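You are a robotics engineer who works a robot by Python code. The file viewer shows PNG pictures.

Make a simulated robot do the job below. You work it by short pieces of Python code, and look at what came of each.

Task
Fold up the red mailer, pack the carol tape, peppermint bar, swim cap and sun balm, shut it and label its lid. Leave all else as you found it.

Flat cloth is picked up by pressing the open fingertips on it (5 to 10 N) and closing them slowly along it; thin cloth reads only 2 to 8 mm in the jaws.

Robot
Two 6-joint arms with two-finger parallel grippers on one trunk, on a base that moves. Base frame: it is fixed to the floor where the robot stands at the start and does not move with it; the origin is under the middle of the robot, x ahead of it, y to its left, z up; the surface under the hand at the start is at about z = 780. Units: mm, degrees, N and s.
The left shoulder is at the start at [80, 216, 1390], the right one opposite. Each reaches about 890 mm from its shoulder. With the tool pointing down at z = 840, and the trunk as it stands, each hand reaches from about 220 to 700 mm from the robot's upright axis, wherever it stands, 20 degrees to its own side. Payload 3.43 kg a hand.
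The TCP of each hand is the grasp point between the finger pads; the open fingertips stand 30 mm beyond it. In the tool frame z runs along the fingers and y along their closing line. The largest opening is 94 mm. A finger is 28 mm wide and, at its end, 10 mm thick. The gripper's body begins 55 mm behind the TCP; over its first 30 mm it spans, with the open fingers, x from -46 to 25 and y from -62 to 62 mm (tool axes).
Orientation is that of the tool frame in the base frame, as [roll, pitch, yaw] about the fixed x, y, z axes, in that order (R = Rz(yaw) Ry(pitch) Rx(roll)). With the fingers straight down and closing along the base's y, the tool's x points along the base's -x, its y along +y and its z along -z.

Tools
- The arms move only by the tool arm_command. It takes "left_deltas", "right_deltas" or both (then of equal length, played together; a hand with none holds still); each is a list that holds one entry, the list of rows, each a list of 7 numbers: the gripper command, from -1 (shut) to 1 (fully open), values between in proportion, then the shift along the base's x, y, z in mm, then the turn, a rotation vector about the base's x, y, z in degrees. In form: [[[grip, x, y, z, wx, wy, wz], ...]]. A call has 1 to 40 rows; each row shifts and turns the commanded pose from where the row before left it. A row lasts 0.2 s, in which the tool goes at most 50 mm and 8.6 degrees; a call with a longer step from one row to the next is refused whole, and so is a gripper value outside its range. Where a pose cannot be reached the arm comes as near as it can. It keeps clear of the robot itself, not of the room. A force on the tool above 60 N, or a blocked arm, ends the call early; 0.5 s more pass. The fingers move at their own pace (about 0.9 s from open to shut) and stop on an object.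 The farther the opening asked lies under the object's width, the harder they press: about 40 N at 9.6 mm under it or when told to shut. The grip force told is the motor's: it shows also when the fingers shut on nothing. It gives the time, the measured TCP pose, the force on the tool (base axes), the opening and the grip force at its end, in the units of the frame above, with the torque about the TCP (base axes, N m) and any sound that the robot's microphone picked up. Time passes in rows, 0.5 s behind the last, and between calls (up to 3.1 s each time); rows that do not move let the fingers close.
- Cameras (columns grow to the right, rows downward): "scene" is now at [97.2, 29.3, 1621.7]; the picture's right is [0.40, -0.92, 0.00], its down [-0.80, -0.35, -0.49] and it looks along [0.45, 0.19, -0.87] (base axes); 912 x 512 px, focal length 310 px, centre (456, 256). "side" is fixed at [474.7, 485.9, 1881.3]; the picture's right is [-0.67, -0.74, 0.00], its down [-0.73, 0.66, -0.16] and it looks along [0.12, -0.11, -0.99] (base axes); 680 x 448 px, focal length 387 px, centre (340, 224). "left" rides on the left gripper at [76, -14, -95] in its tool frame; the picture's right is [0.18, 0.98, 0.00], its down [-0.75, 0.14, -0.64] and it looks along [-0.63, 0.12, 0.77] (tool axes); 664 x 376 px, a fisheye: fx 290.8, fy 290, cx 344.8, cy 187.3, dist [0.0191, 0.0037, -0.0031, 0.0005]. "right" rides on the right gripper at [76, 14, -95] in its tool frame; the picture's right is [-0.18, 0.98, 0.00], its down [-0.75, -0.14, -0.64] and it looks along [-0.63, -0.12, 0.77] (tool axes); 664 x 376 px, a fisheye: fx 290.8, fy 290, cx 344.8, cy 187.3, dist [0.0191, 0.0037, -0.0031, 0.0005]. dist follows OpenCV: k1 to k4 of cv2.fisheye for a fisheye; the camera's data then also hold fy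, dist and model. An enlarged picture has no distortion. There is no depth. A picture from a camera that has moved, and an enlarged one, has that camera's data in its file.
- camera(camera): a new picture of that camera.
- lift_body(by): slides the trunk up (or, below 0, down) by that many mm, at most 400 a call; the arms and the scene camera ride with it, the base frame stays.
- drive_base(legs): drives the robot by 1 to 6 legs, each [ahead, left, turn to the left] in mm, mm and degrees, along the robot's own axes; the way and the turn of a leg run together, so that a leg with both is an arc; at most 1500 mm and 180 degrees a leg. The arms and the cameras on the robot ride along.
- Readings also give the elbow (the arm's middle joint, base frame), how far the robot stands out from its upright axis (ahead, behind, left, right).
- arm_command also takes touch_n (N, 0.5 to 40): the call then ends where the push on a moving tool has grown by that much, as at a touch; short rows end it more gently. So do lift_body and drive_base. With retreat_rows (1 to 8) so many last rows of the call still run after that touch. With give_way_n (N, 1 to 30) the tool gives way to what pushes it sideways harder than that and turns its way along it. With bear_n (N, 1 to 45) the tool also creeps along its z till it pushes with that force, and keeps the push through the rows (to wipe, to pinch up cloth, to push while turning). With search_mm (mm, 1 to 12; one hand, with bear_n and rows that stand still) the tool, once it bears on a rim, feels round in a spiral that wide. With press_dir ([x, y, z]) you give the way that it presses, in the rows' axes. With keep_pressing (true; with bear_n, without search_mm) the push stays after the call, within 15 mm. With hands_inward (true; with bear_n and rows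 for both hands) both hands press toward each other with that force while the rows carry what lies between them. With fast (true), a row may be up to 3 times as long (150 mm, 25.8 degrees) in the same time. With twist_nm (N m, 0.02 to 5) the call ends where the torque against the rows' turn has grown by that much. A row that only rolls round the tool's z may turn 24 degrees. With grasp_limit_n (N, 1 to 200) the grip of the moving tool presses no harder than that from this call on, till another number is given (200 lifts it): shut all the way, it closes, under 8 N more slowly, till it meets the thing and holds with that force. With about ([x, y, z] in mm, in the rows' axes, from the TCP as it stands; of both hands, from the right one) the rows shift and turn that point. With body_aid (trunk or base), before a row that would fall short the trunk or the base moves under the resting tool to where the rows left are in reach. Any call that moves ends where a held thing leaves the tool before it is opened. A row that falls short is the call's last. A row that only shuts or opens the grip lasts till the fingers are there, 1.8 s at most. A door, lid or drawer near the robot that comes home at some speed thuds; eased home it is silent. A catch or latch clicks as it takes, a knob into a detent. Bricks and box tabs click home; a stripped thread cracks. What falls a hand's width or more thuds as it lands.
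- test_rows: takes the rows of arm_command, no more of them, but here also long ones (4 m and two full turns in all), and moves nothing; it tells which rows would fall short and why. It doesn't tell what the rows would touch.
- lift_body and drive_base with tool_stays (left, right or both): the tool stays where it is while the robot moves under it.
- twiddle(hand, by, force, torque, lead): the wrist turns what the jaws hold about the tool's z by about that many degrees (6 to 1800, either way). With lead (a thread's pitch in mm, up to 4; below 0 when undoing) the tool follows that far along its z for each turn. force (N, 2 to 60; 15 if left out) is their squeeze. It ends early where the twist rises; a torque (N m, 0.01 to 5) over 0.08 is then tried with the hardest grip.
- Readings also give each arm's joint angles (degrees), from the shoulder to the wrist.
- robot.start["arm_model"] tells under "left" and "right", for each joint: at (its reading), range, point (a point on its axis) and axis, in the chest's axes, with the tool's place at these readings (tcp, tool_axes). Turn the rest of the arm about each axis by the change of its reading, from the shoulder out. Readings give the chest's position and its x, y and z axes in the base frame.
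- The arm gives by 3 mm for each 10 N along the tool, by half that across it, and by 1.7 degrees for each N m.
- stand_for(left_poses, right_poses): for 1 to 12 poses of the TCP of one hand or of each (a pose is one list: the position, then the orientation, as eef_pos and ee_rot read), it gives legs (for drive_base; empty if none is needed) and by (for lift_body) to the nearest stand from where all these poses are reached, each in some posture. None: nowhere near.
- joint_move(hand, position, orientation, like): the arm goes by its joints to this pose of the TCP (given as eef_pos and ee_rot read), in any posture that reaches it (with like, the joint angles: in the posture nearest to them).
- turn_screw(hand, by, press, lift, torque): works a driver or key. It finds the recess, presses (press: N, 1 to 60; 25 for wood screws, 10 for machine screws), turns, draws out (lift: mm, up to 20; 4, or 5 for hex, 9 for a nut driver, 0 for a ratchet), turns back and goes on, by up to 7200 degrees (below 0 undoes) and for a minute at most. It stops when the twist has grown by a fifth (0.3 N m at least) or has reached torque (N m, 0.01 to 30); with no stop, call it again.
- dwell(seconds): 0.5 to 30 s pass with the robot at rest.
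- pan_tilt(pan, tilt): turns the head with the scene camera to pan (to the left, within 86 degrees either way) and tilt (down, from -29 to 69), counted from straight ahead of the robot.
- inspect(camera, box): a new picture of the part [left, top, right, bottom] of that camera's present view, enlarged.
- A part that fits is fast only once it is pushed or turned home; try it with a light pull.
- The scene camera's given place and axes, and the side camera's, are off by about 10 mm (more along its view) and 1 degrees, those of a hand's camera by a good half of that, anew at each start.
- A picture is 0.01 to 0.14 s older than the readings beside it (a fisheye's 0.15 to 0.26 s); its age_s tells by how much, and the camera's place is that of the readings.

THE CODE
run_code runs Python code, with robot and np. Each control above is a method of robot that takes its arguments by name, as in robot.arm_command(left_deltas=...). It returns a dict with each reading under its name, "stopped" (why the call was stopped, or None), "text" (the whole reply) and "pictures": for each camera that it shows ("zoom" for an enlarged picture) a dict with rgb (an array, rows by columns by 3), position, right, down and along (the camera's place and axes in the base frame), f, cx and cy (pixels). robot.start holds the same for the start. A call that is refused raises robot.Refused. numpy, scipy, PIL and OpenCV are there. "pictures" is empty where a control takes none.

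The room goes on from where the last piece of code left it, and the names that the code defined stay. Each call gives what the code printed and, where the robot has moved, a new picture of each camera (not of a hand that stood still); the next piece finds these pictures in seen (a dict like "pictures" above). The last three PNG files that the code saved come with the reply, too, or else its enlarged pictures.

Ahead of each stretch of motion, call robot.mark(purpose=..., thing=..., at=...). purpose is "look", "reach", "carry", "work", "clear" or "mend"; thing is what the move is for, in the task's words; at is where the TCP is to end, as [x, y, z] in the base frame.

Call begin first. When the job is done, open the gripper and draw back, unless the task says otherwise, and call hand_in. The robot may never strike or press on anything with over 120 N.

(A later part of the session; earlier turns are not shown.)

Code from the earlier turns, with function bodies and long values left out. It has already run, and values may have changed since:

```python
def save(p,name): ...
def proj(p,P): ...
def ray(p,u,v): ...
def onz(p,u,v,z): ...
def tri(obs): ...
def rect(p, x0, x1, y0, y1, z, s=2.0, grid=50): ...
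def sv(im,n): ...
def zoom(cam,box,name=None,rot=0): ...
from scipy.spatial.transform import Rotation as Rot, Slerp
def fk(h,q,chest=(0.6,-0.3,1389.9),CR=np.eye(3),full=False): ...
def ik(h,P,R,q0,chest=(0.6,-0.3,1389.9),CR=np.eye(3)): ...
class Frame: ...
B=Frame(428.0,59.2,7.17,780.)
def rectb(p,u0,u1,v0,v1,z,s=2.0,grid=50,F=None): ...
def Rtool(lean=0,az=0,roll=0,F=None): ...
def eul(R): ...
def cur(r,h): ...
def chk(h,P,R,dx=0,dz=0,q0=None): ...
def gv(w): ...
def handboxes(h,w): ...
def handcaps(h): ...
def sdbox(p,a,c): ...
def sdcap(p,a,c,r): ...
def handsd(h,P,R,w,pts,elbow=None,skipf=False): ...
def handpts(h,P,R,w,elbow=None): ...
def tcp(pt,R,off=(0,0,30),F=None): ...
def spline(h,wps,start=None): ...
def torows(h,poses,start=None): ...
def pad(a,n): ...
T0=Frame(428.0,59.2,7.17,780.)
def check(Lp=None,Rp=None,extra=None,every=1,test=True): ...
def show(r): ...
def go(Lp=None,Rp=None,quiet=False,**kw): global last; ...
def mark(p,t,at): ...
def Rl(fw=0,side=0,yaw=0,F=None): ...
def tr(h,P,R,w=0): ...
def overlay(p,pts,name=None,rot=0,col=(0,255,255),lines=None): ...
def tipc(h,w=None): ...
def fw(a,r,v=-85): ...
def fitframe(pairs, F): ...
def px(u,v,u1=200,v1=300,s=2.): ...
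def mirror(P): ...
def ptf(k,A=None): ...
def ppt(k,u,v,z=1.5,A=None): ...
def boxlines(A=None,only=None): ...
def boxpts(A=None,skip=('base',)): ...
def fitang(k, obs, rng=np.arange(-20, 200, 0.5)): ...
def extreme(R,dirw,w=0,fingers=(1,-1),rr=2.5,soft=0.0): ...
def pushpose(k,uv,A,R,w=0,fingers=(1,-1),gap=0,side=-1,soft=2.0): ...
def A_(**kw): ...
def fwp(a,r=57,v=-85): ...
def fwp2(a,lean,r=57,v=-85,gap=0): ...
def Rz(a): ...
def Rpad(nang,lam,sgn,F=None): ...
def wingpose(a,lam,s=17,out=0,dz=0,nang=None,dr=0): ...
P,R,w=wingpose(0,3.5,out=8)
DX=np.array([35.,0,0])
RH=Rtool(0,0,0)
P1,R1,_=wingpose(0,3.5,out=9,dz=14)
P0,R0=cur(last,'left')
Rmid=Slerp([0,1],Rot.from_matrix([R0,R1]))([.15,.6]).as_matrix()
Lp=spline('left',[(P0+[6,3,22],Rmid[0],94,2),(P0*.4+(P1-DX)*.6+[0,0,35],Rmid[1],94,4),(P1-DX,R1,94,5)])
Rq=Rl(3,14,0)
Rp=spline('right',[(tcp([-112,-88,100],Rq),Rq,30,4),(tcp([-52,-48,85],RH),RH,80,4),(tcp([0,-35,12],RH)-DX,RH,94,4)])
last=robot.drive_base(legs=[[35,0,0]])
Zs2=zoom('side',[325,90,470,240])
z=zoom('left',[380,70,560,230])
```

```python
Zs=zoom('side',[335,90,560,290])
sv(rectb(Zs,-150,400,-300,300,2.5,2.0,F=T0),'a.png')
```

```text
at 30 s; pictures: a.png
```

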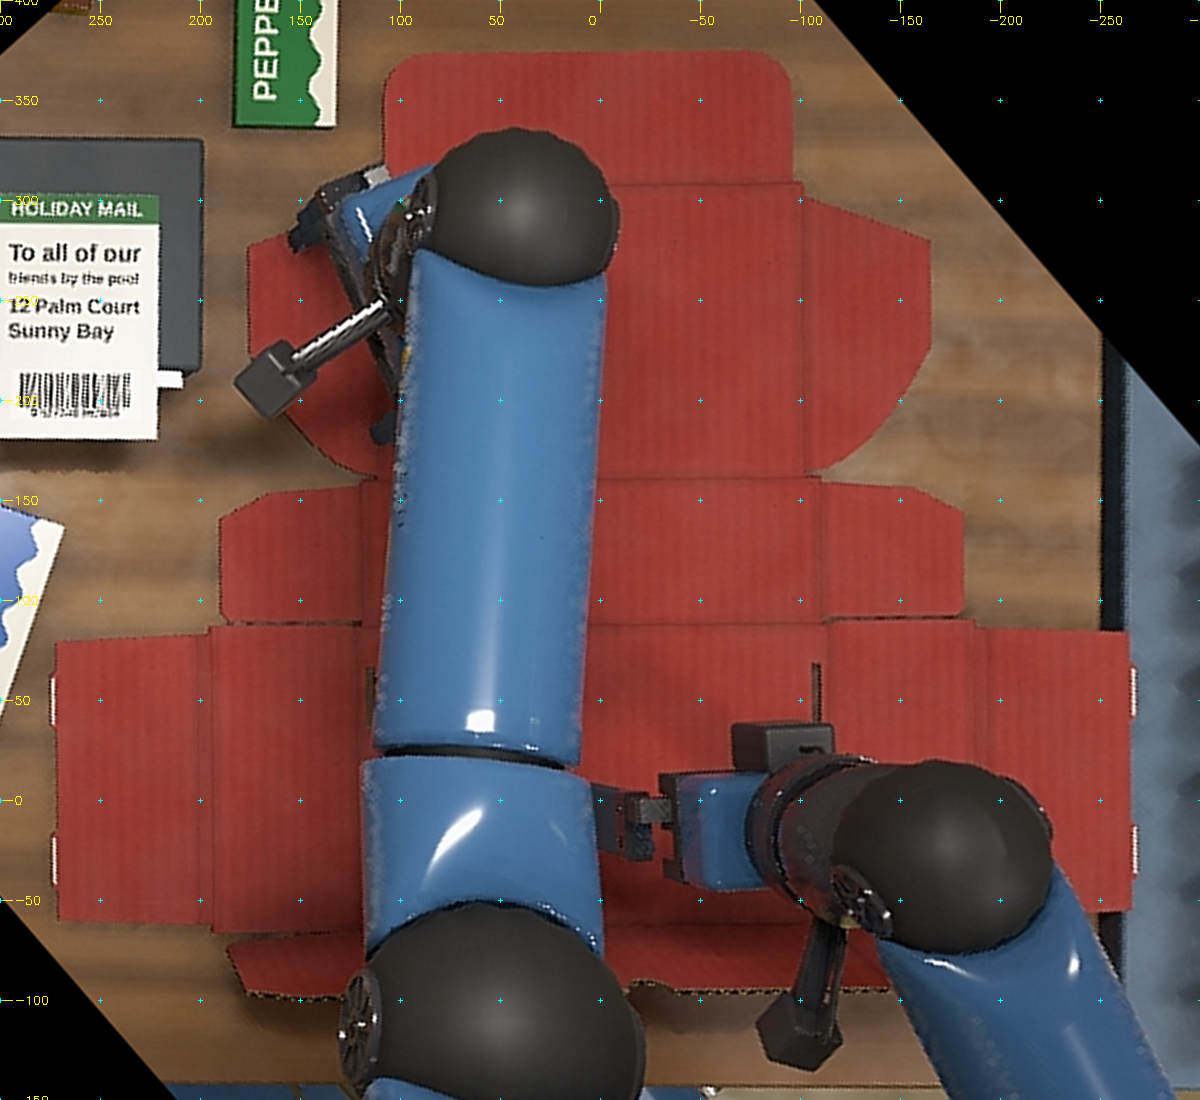

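```python
q=lambda a,b:px(a,b,400)
fitframe([((69.5,268.5),q(56,642)),((-69.5,268.5),q(58,919)),((69.5,-268.5),q(1130,631)),((-69.5,-268.5),q(1132,909)),((266,-170.5),q(930,241)),((266,170.5),q(248,247))],B)
def curcmd(h,thr=2.5):
    P,R=cur(last,h); F=np.array(last[h+'_ft_force'],float)
    if np.linalg.norm(F)>thr:
        Fz=(F@R[:,2])*R[:,2]; P=P-0.38*Fz-0.18*(F-Fz)
    return P,R
def torows(h,poses,start=None):
    P0,R0=curcmd(h) if start is None else start[:2]; rows=[]
    for P,R,w in poses:
        rows.append([gv(w)]+[float(x) for x in P-P0]+[float(x) for x in Rot.from_matrix(R@R0.T).as_rotvec(degrees=True)]); P0,R0=P,R
    return rows
def padpt(h,sgn=1):
    P,R=cur(last,h); return B.b(P+R@[0,sgn*last[h+'_grip_width']/2,30])
mark('work','red mailer',cur(last,'right')[0]-[0,0,13])
last=robot.arm_command(right_deltas=[[[1,0,0,-8,0,0,0],[1,0,0,-2,0,0,0]]+[[1,0,0,0,0,0,0]]*3],bear_n=30,keep_pressing=True); show(last)
print('pad',padpt('left'))
Lp=[wingpose(0,3.5,out=-6,dz=8),wingpose(0,3.5,out=2,dz=9),wingpose(0,3.5,out=5,dz=6),wingpose(0,3.5,out=5,dz=3)]
check(Lp,None)
```

```text
frame [439.8  63.7] 7.71 in T0 [12.3  3.   0. ] res 0.4
left tcp [645.5 208.9 817.8] tip(box) [221.8 116.    7.8] rot [-177.    -0.6  119.5] F(box) [-0.2 -0.4 -0.3] w 94.1 gf 0.0
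right tcp [433.3  21.  813.5] tip(box) [-12.3 -41.4   3.5] rot [-180.    -0.2 -169.8] F(box) [-5.8 -4.2 29.6] w 93.8 gf 0.1
stopped: None | t 31.5 | chest [32.1, -0.6, 1391.1] | right joints allow a turn about the tool's z of: [140.0, -190.0]
pad [265.4 133.5   5.4]
left n 4 ikerr 0.0 qmin [ -0.9  38.8   0.   27.6   1.7 -80.  -62.4] qmax [ -0.4  43.7   0.   38.    1.8 -74.6 -61.7] dq 4.5 step 16.3 2.0
   {'table': (2, 3)}
   hands apart 116 at 0
    every row is in reach
at 32 s; pictures: scene, right, side
```

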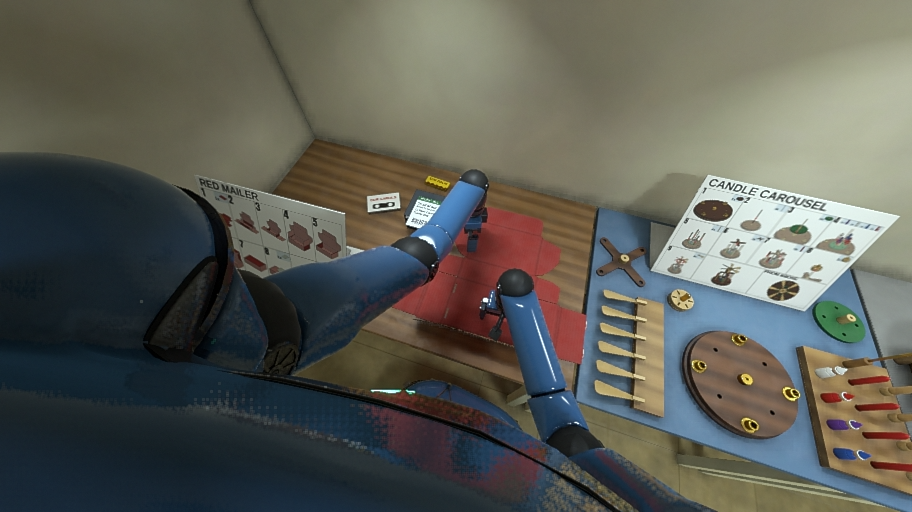

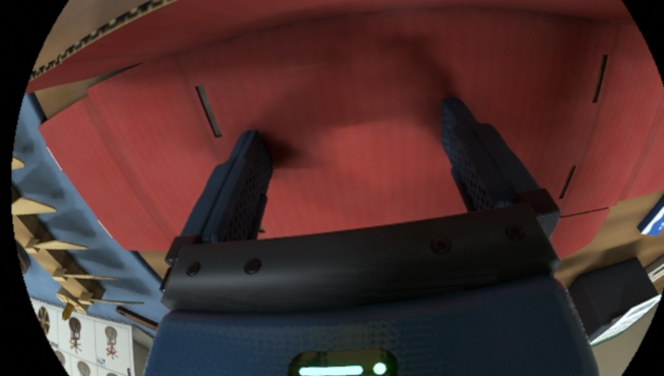

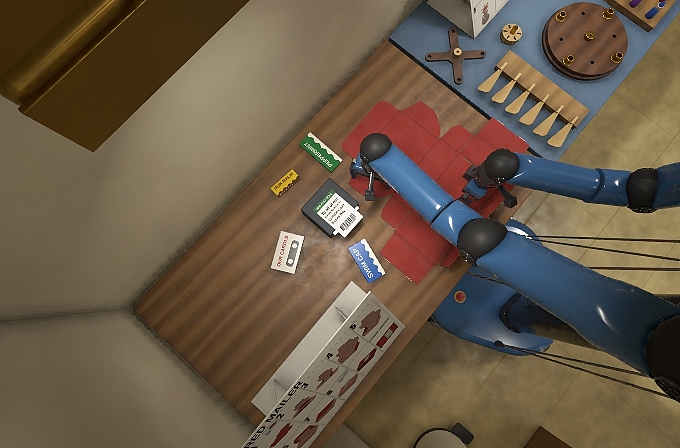

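```python
mark('reach','red mailer',wingpose(0,3.5,out=5)[0])
go(Lp,None); print('pad',padpt('left'))
zz=padpt('left')[2]
last=robot.arm_command(left_deltas=[[[1,0,0,-0.7,0,0,0]]*int((zz+2.5)/.7)],touch_n=1.8); show(last); print('pad',padpt('left'))
z=zoom('left',[380,70,560,230]); overlay(z,tipc('left'),'b.png',180,lines=boxlines(only=['wingL','lid','flap']))
```

```text
left tcp [666.3 205.2 815.9] tip(box) [241.7 109.2   6. ] rot [-176.5   -0.1  118. ] F(box) [-0.8 -0.2 -0.1] w 94.1 gf 0.1
right tcp [433.3  21.1 813.5] tip(box) [-12.2 -41.3   3.5] rot [-180.    -0.2 -169.8] F(box) [-5.9 -5.1 29.1] w 93.8 gf 0.0
stopped: None | t 32.8 | chest [32.1, -0.6, 1390.9] | left joints allow a turn about the tool's z of: [110.0, -230.0]
pad [285.8 125.5   3.1]
left tcp [668.9 204.1 813.7] tip(box) [244.3 107.9   3.7] rot [-176.8   -0.1  117.8] F(box) [-2.1 -1.1  0.6] w 93.7 gf 0.3
right tcp [433.3  21.1 813.5] tip(box) [-12.2 -41.3   3.5] rot [-180.    -0.1 -169.8] F(box) [-5.1 -5.4 28.8] w 93.8 gf 0.2
stopped: stopped in row 6 (left hand): the force on the tool changed by as much as was asked; the commanded pose now lies on the row's line, as far along as the tool got | t 34.5 | chest [31.8, -0.7, 1390.9] | left joints allow a turn about the tool's z of: [110.0, -230.0] stopped in row 6 (left hand): the force on the tool changed by as much as was asked; the commanded pose now lies on the row's line, as far along as the tool got
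pad [288.2 123.9   1.1]
at 35 s; pictures: scene, left, side, b.png
```

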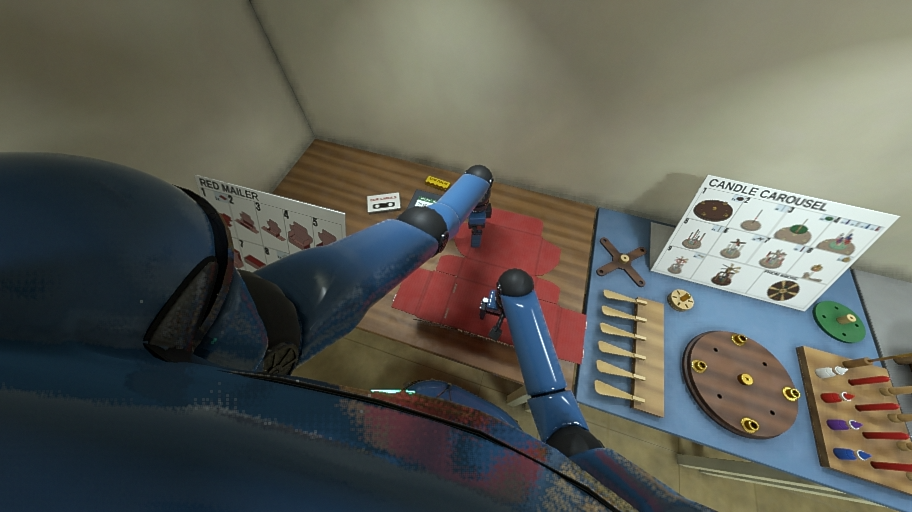

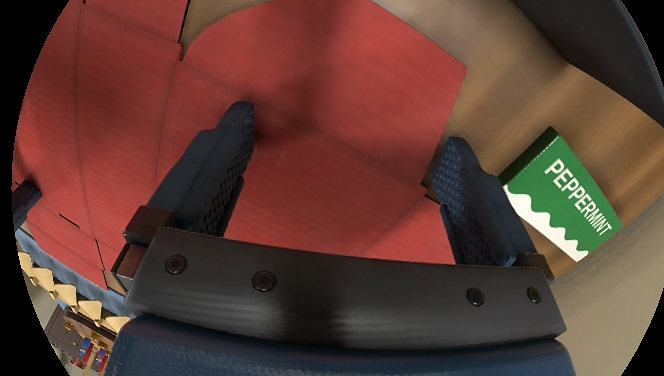

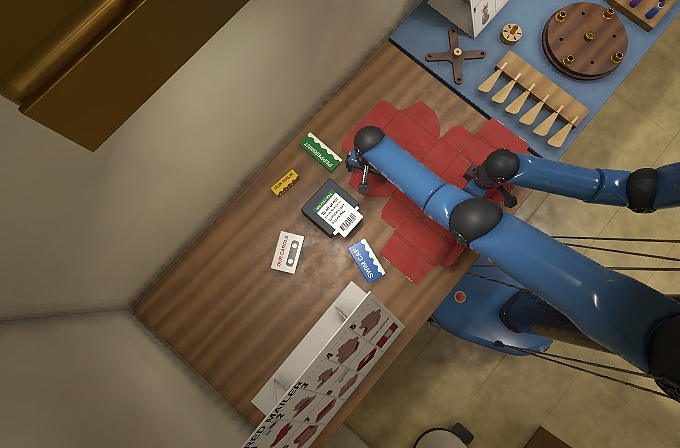

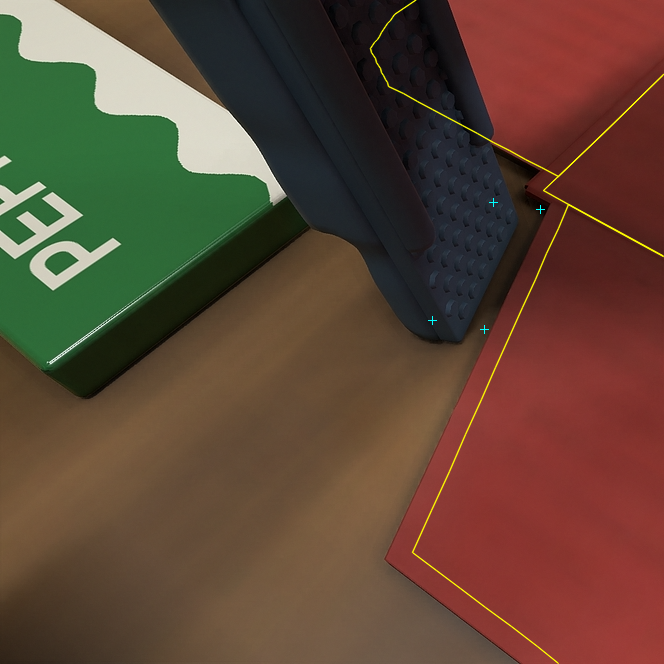

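```python
P,R=cur(last,'left'); n=B.R@[.94,.341,0]
mark('work','red mailer',wingpose(30,6)[0])
last=robot.arm_command(left_deltas=[[[1]+list(-n*2)+[0,0,0]]*2]); show(last); print('pad',padpt('left'))
al=[(0,3.5),(0,3.5),(0,3.5),(0.5,3.5),(1.5,4),(3,4.5),(5.5,5.5),(9,7),(13,8),(18,9),(24,8),(30,6)]
ps=[wingpose(a,l) for a,l in al]
rows=torows('left',ps,start=ps[0])
last=robot.arm_command(left_deltas=[rows],bear_n=3.5,press_dir=[float(x) for x in -n]); show(last); print('pad',padpt('left'),'nominal',ppt('wingL',283.2,123,0,A_(back=30)))
z=zoom('left',[380,70,560,230],'b.png',180)
```

```text
left tcp [665.9 203.9 813.2] tip(box) [241.2 108.1   3.3] rot [-176.6   -0.2  117.5] F(box) [0.7 0.9 0.6] w 94.0 gf 0.1
right tcp [433.3  21.1 813.5] tip(box) [-12.2 -41.3   3.5] rot [-180.    -0.2 -169.8] F(box) [-4.2 -6.  29.2] w 93.8 gf 0.0
stopped: None | t 35.2 | chest [32.1, -0.5, 1390.9] | left joints allow a turn about the tool's z of: [110.0, -230.0]
pad [285.3 124.    0.5]
left tcp [635.5 199.7 919. ] tip(box) [209.3 107.6 109.2] rot [-174.2    0.   115.2] F(box) [-0.2 -0.1  0.1] w 94.0 gf 0.0
right tcp [433.4  21.2 813.5] tip(box) [-12.1 -41.3   3.5] rot [-180.    -0.2 -169.8] F(box) [-6.4 -4.9 29.8] w 93.8 gf 0.0
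stopped: None | t 38.1 | chest [32.0, -0.5, 1390.9] | left joints allow a turn about the tool's z of: [100.0, -230.0]
pad [253.9 121.6 104.4] nominal [256.1 123.  104.1]
at 38 s; pictures: scene, left, side, b.png
```

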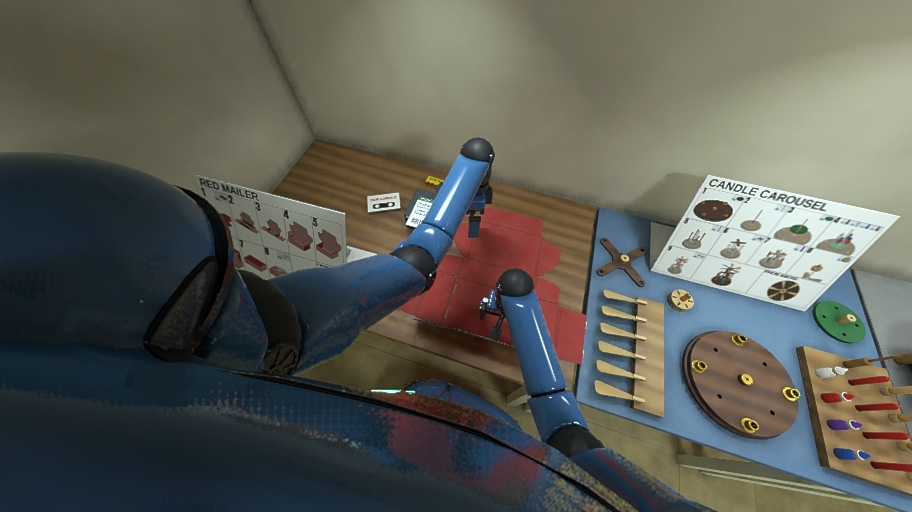

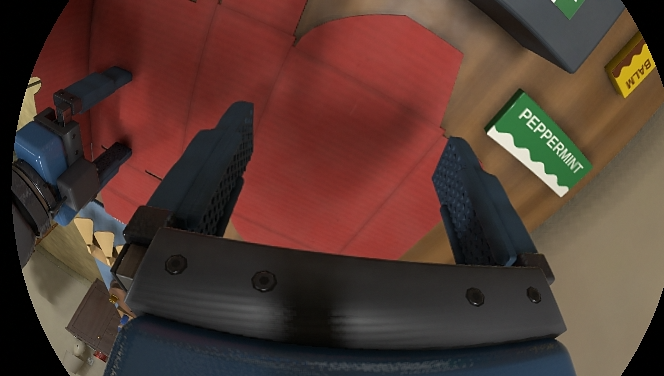

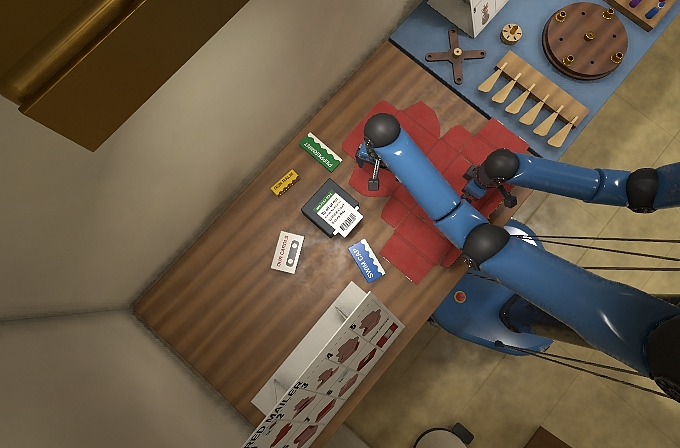

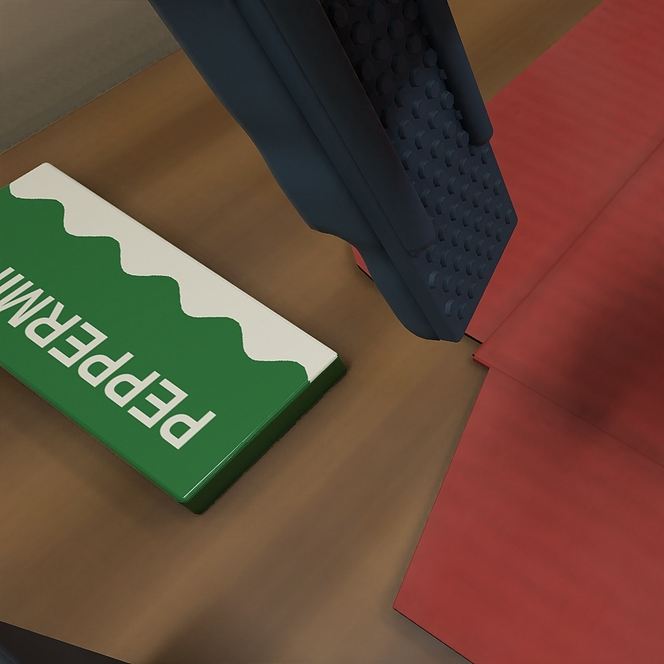

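```python
print(last['text'][-700:])
Zs=zoom('side',[335,90,560,290])
a=rectb(Zs,-150,400,-300,300,2.5,2.0,F=T0); sv(a,'a.png')
z=zoom('scene',[480,195,580,290],'b.png')
```

```text
]
left_elbow: [334.5, 211.8, 1104.1]
right_eef_pos: [433.4, 21.2, 813.5]
right_ee_rot: [-180.0, -0.2, -169.8]
right_ft_force: [-5.7, -5.7, 29.8]
right_still pressing with: 30
right_wrist_torque: [-0.12, 0.09, 0.01]
right_grip_width: 93.8
right_grip_force: 0.0
right_joint angles: [-36.6, 6.8, 0.0, 86.5, 0.1, -93.6, 26.3]
right_elbow: [177.8, -167.5, 1035.9]
left joints allow a turn about the tool's z of: [100.0, -230.0]
trunk travel left (down, up): [-722.0, 118.0]
robot x, y, heading: [33.7, -0.4, -0.2]
stands out: [669.0, 361.0, 305.0, 315.0]
chest position: [32.0, -0.5, 1390.9]
chest axes: [[1.0, -0.0013, 0.0026], [0.0013, 1.0, 0.0008], [-0.0026, -0.0008, 1.0]]
head pan, tilt: [23.6, 60.9]
at 38 s; pictures: a.png, b.png
```

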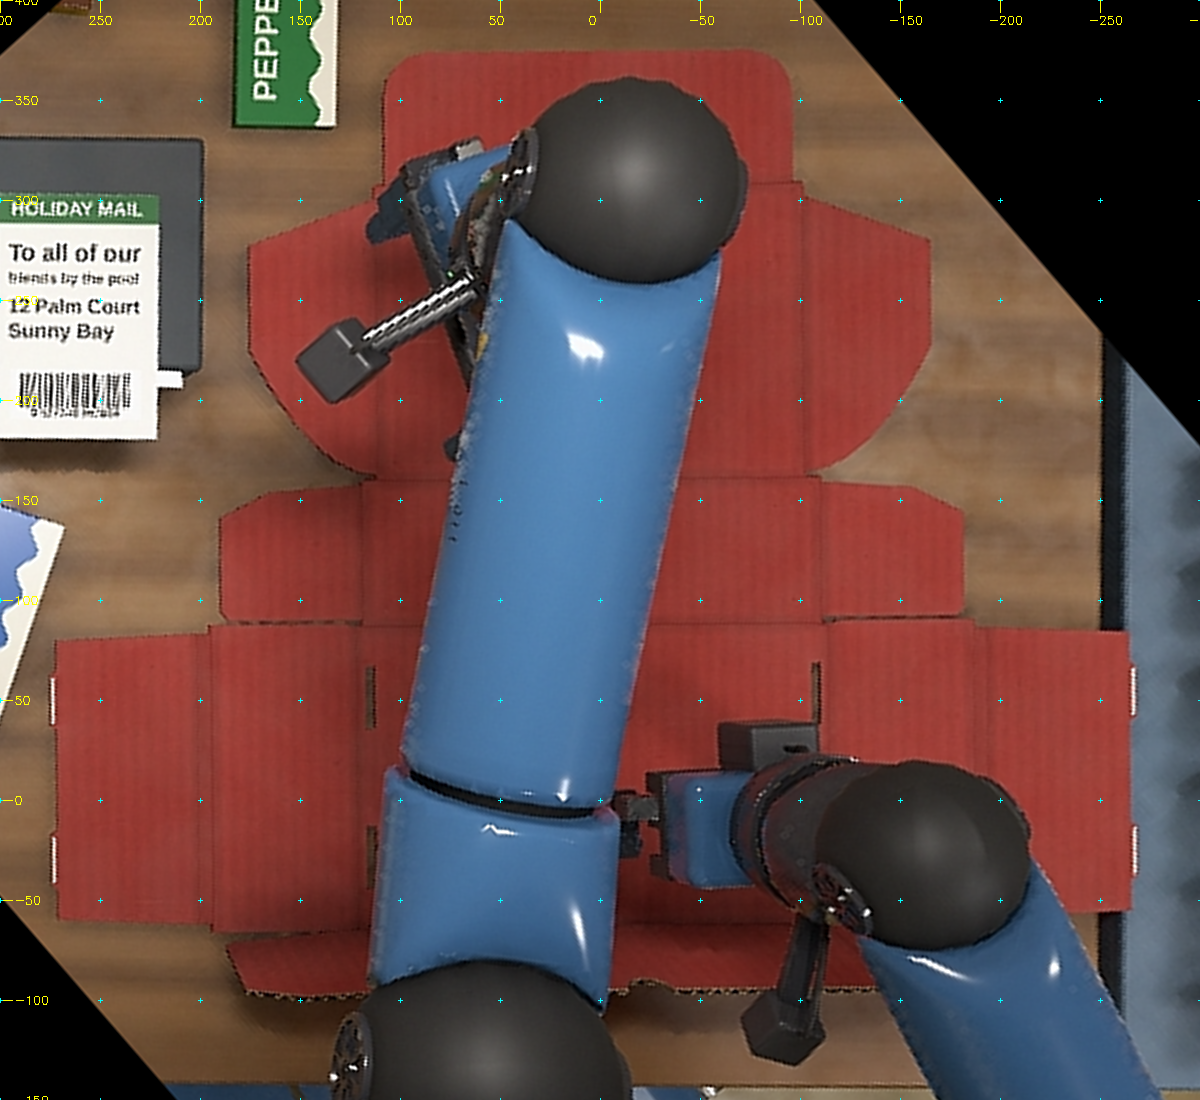

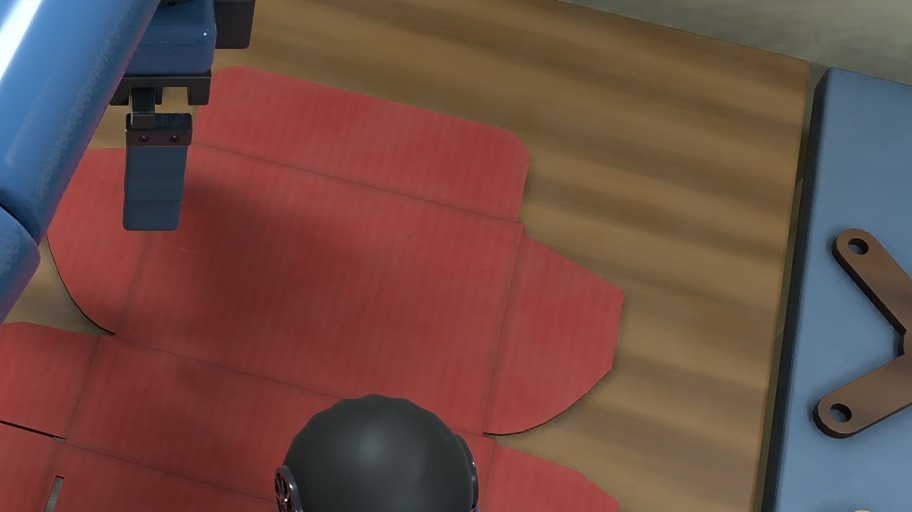

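```python
mark('mend','red mailer',wingpose(0,3.5,out=0)[0])
Lp=spline('left',[wingpose(0,3.5,out=4,dz=22)+(3,),wingpose(0,3.5,out=4,dz=3)+(2,),wingpose(0,3.5,out=4,dz=0.6)+(2,)])
r=go(Lp+[Lp[-1]]*2,None); print('pad',padpt('left'),np.array(r['left_mean force'])@B.R)
rows=[[1]+list(-n*1.2)+[0,0,0]]*8
last=robot.arm_command(left_deltas=[rows],touch_n=6); show(last); print('pad',padpt('left'))
r=robot.dwell(seconds=0.6); print(np.array(r['left_mean force'])@B.R, r['left_wrist_torque']); last=r
z=zoom('left',[400,100,500,200],'b.png',180)
```

```text
left tcp [668.6 206.5 813.9] tip(box) [244.1 110.3   4. ] rot [-176.4   -0.2  117.5] F(box) [-0.3  1.4  1. ] w 94.0 gf 0.0
right tcp [433.4  21.2 813.5] tip(box) [-12.1 -41.3   3.5] rot [-180.    -0.2 -169.8] F(box) [-5.3 -4.9 28.1] w 93.8 gf 0.0
stopped: None | t 40.2 | chest [32.1, -0.5, 1390.9] | left joints allow a turn about the tool's z of: [110.0, -230.0]
pad [288.2 126.2   1. ] [-0.4  0.2  0.7]
left tcp [665.2 203.9 813.3] tip(box) [240.5 108.2   3.3] rot [-176.7   -0.2  117.4] F(box) [ 2.4  1.5 -0.4] w 94.0 gf 0.2
right tcp [433.5  21.3 813.5] tip(box) [-12.  -41.2   3.5] rot [-180.    -0.2 -169.8] F(box) [-5.8 -4.9 28.4] w 93.8 gf 0.0
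stopped: stopped in row 8 (left hand): the force on the tool changed by as much as was asked; the commanded pose now lies on the row's line, as far along as the tool got | t 42.3 | chest [32.5, -0.4, 1390.9] | left joints allow a turn about the tool's z of: [110.0, -230.0] stopped in row 8 (left hand): the force on the tool changed by as much as was asked; the commanded pose now lies on the row's line, as far along as the tool got
pad [284.7 124.    0.6]
[2.5 1.3 0.6] [0.03, -0.1, -0.04]
at 43 s; pictures: scene, left, side, b.png
```

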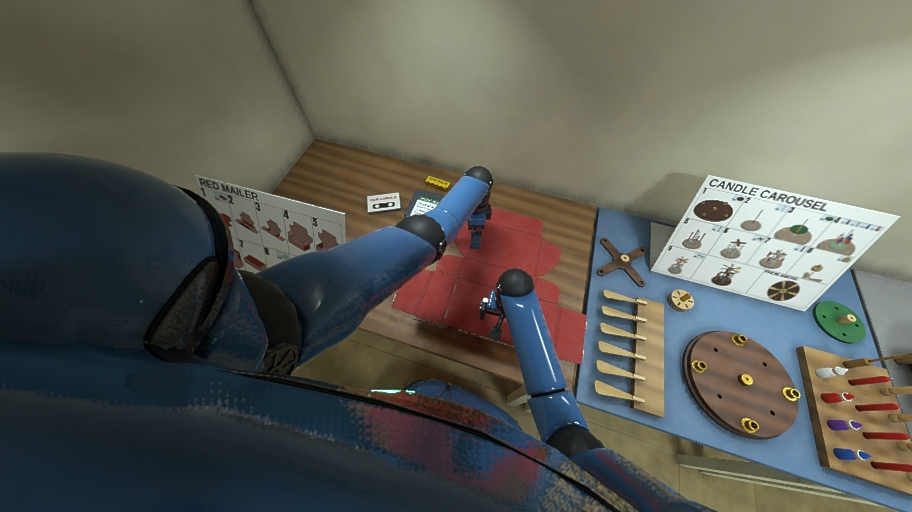

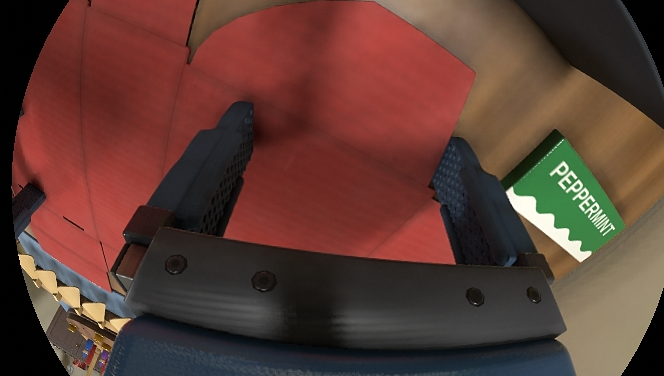

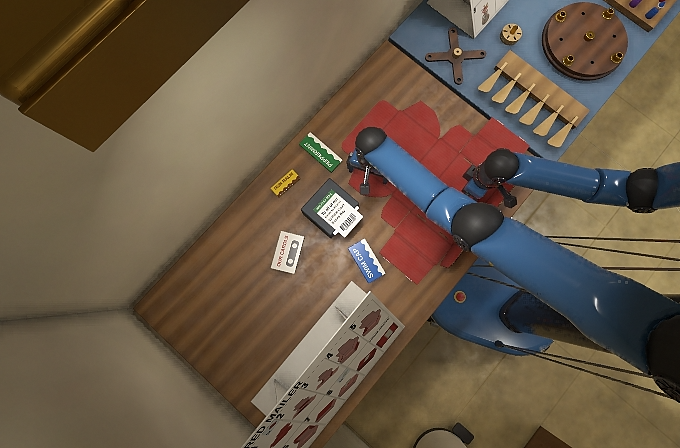

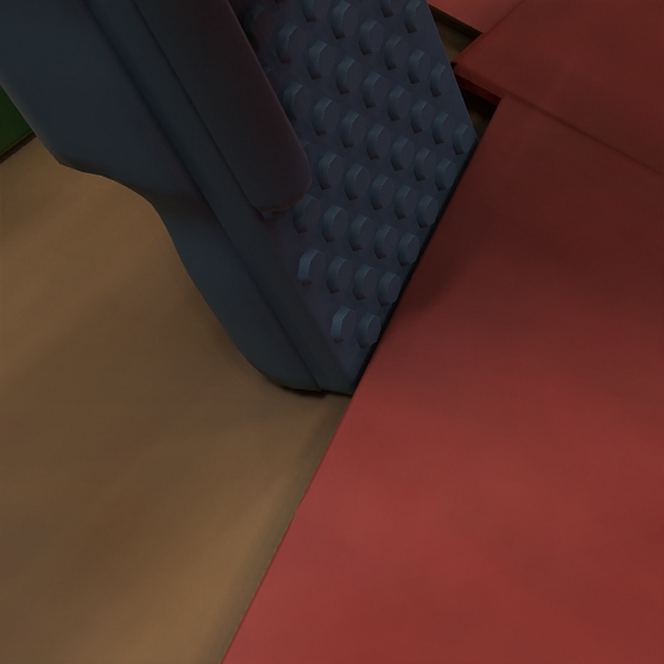

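```python
mark('work','red mailer',wingpose(3,4)[0])
rows=[[1]+list(-n*1.5)+[0,0,0]]*2+[[1,0,0,0,0,0,0]]*3
r=robot.arm_command(left_deltas=[rows]); last=r; print('pressed',np.array(r['left_mean force'])@B.R,padpt('left'))
rows=[[1]+list(-n*0.3+[0,0,2])+[0,0,0]]*3+[[1,0,0,0,0,0,0]]*2
r=robot.arm_command(left_deltas=[rows]); last=r; print('lifted',np.array(r['left_mean force'])@B.R,padpt('left'),r['left_wrist_torque'])
z=zoom('left',[400,100,500,200],'b.png',180)
```

```text
pressed [ 6.7  2.1 -0.1] [284.6 124.    0.9]
lifted [7.6 1.2 0.6] [282.6 123.2   7.8] [0.07, -0.23, -0.04]
at 45 s; pictures: scene, left, side, b.png
```

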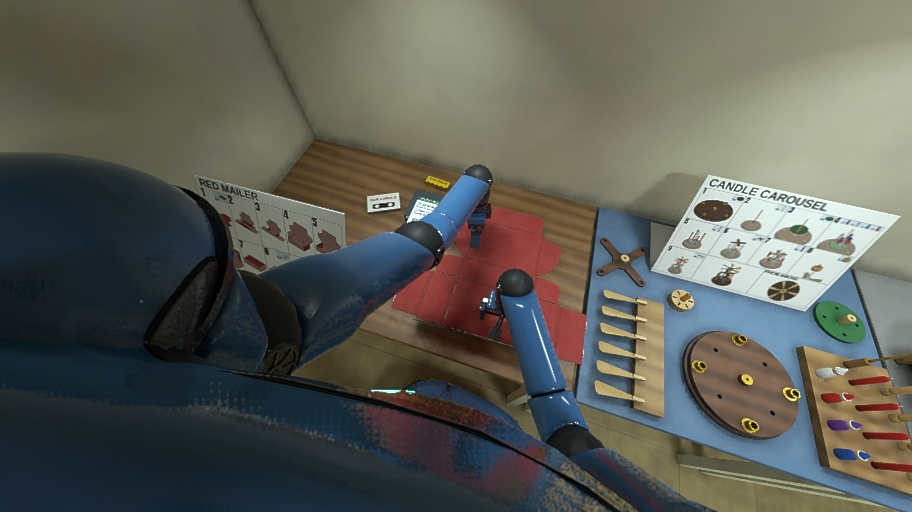

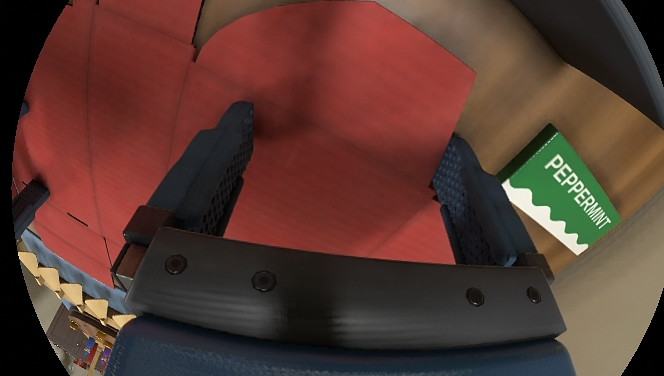

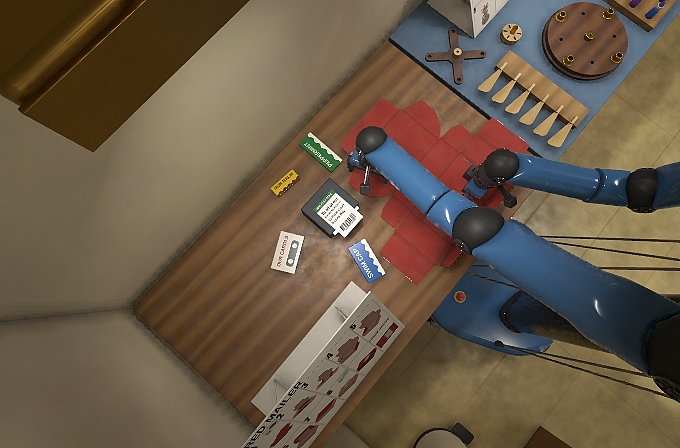

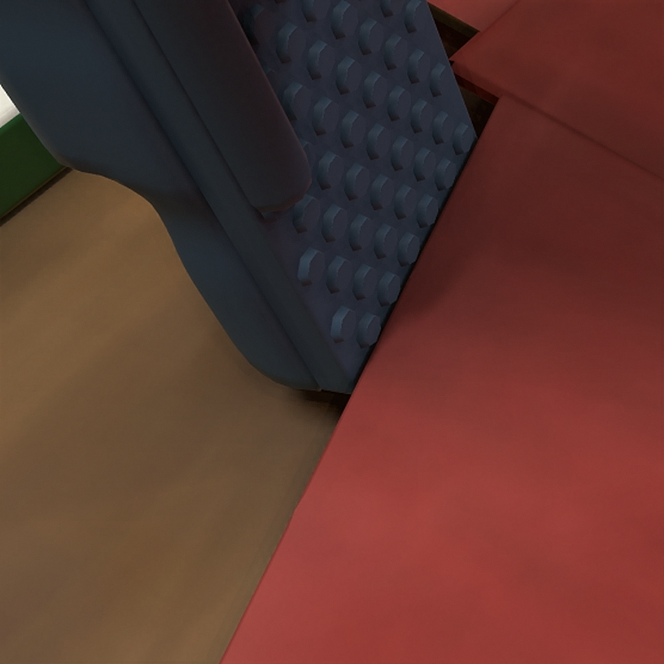

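```python
def relrows(h,ps): return torows(h,ps[1:],start=ps[0])
ps=[wingpose(a,l) for a,l in ((2,3.5),(3.5,4),(6,5),(9,6),(12.5,7),(15,7.5))]
mark('work','red mailer',wingpose(75,-18)[0])
r=robot.arm_command(left_deltas=[relrows('left',ps+[ps[-1]]*2)]); last=r
print('15',np.array(r['left_mean force'])@B.R,padpt('left'),ppt('wingL',283.2,123,0,A_(back=15)))
z=zoom('left',[400,100,500,200],'b.png',180)
z=zoom('scene',[430,170,590,320]); overlay(z,[],'a.png',lines=boxlines(A_(back=15)))
```

```text
15 [6.1 3.  0.6] [276.1 124.2  53.3] [276.5 123.   53.8]
at 47 s; pictures: scene, left, side, b.png, a.png
```

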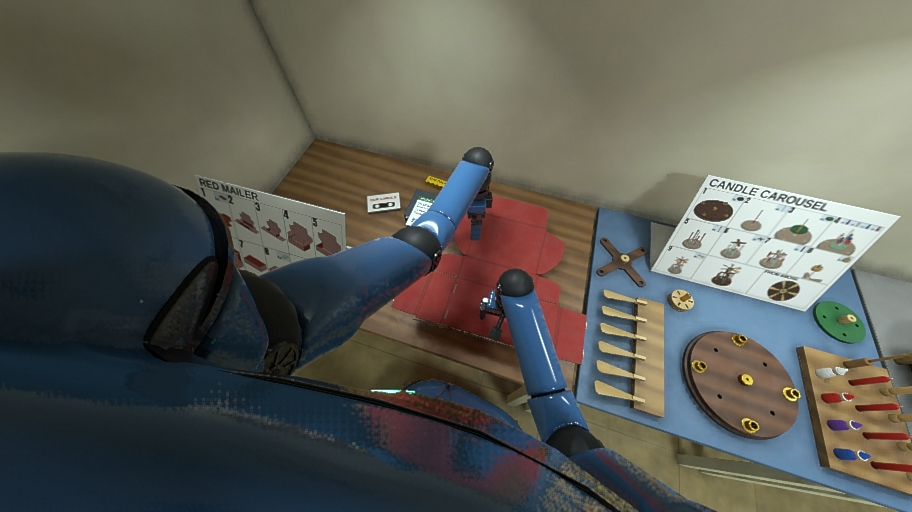

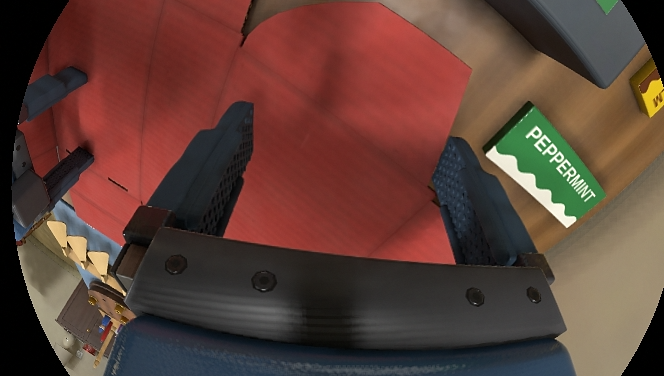

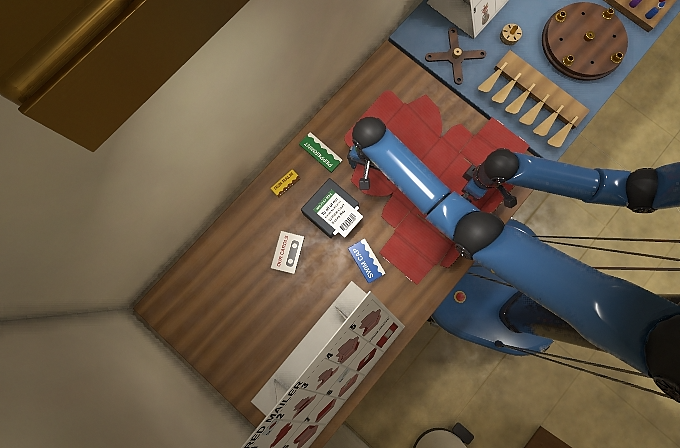

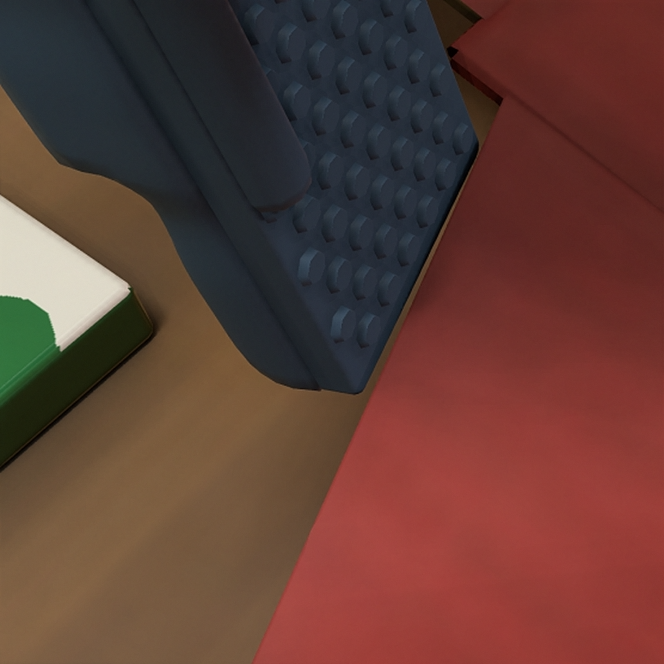

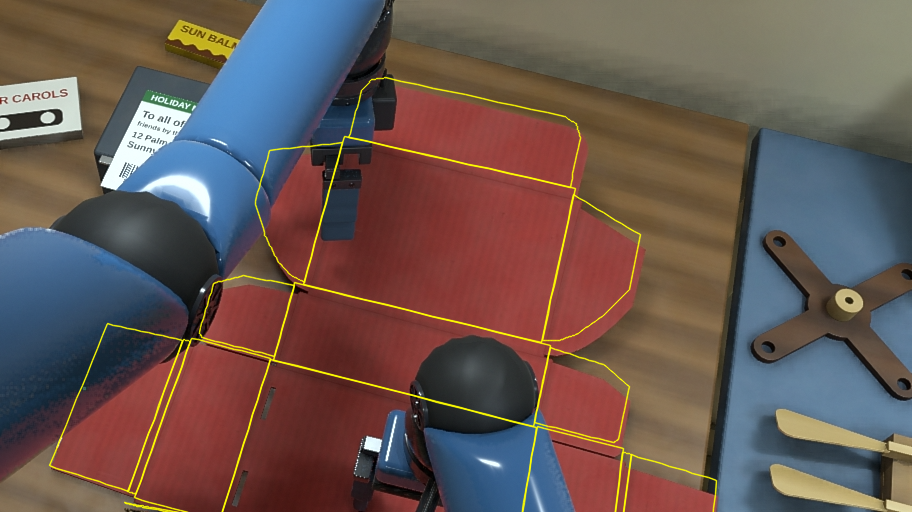

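```python
al=[(15,7.5,0),(19,7.5,0),(25,7,.3),(32,5,.7),(39,3,1.2),(46,0,1.5),(53,-4,1),(60,-8,0),(66,-12,-2),(70,-14,-4)]
ps=[wingpose(a,l,dr=-c) for a,l,c in al]
check(ps[1:],None,test=True)
r=robot.arm_command(left_deltas=[relrows('left',ps+[ps[-1]]*2)]); last=r; show(r)
print('70',np.array(r['left_mean force'])@B.R,padpt('left'),ppt('wingL',283.2,123,0,A_(back=70)))
z=zoom('left',[370,70,540,230],'b.png',180)
z=zoom('side',[360,90,560,290]); overlay(z,[],'a.png',lines=boxlines(A_(back=70)))
```

```text
left n 9 ikerr 0.0 qmin [  -5.7    6.6    0.    52.4   -5.2 -114.7  -72. ] qmax [  0.   37.3   0.  118.8   3.4 -96.5 -63.1] dq 10.1 step 25.7 4.5
   {}
   hands apart 83 at 8
    every row is in reach
left tcp [514.7 190.1 989.3] tip(box) [ 98.3 116.1 180.2] rot [166.3  -0.1 104.4] F(box) [-0.4  0.3 -0.3] w 94.0 gf 0.0
right tcp [433.5  21.3 813.5] tip(box) [-12.  -41.2   3.5] rot [-180.    -0.2 -169.8] F(box) [-4.5 -4.5 28.2] w 94.1 gf 0.1
stopped: None | t 49.5 | chest [32.3, -0.5, 1390.8] | left joints allow a turn about the tool's z of: [100.0, -240.0]
70 [-0.1 -0.1 -0.1] [143.6 121.4 191.3] [147.9 123.  196.2]
at 49 s; pictures: scene, left, side, b.png, a.png
```

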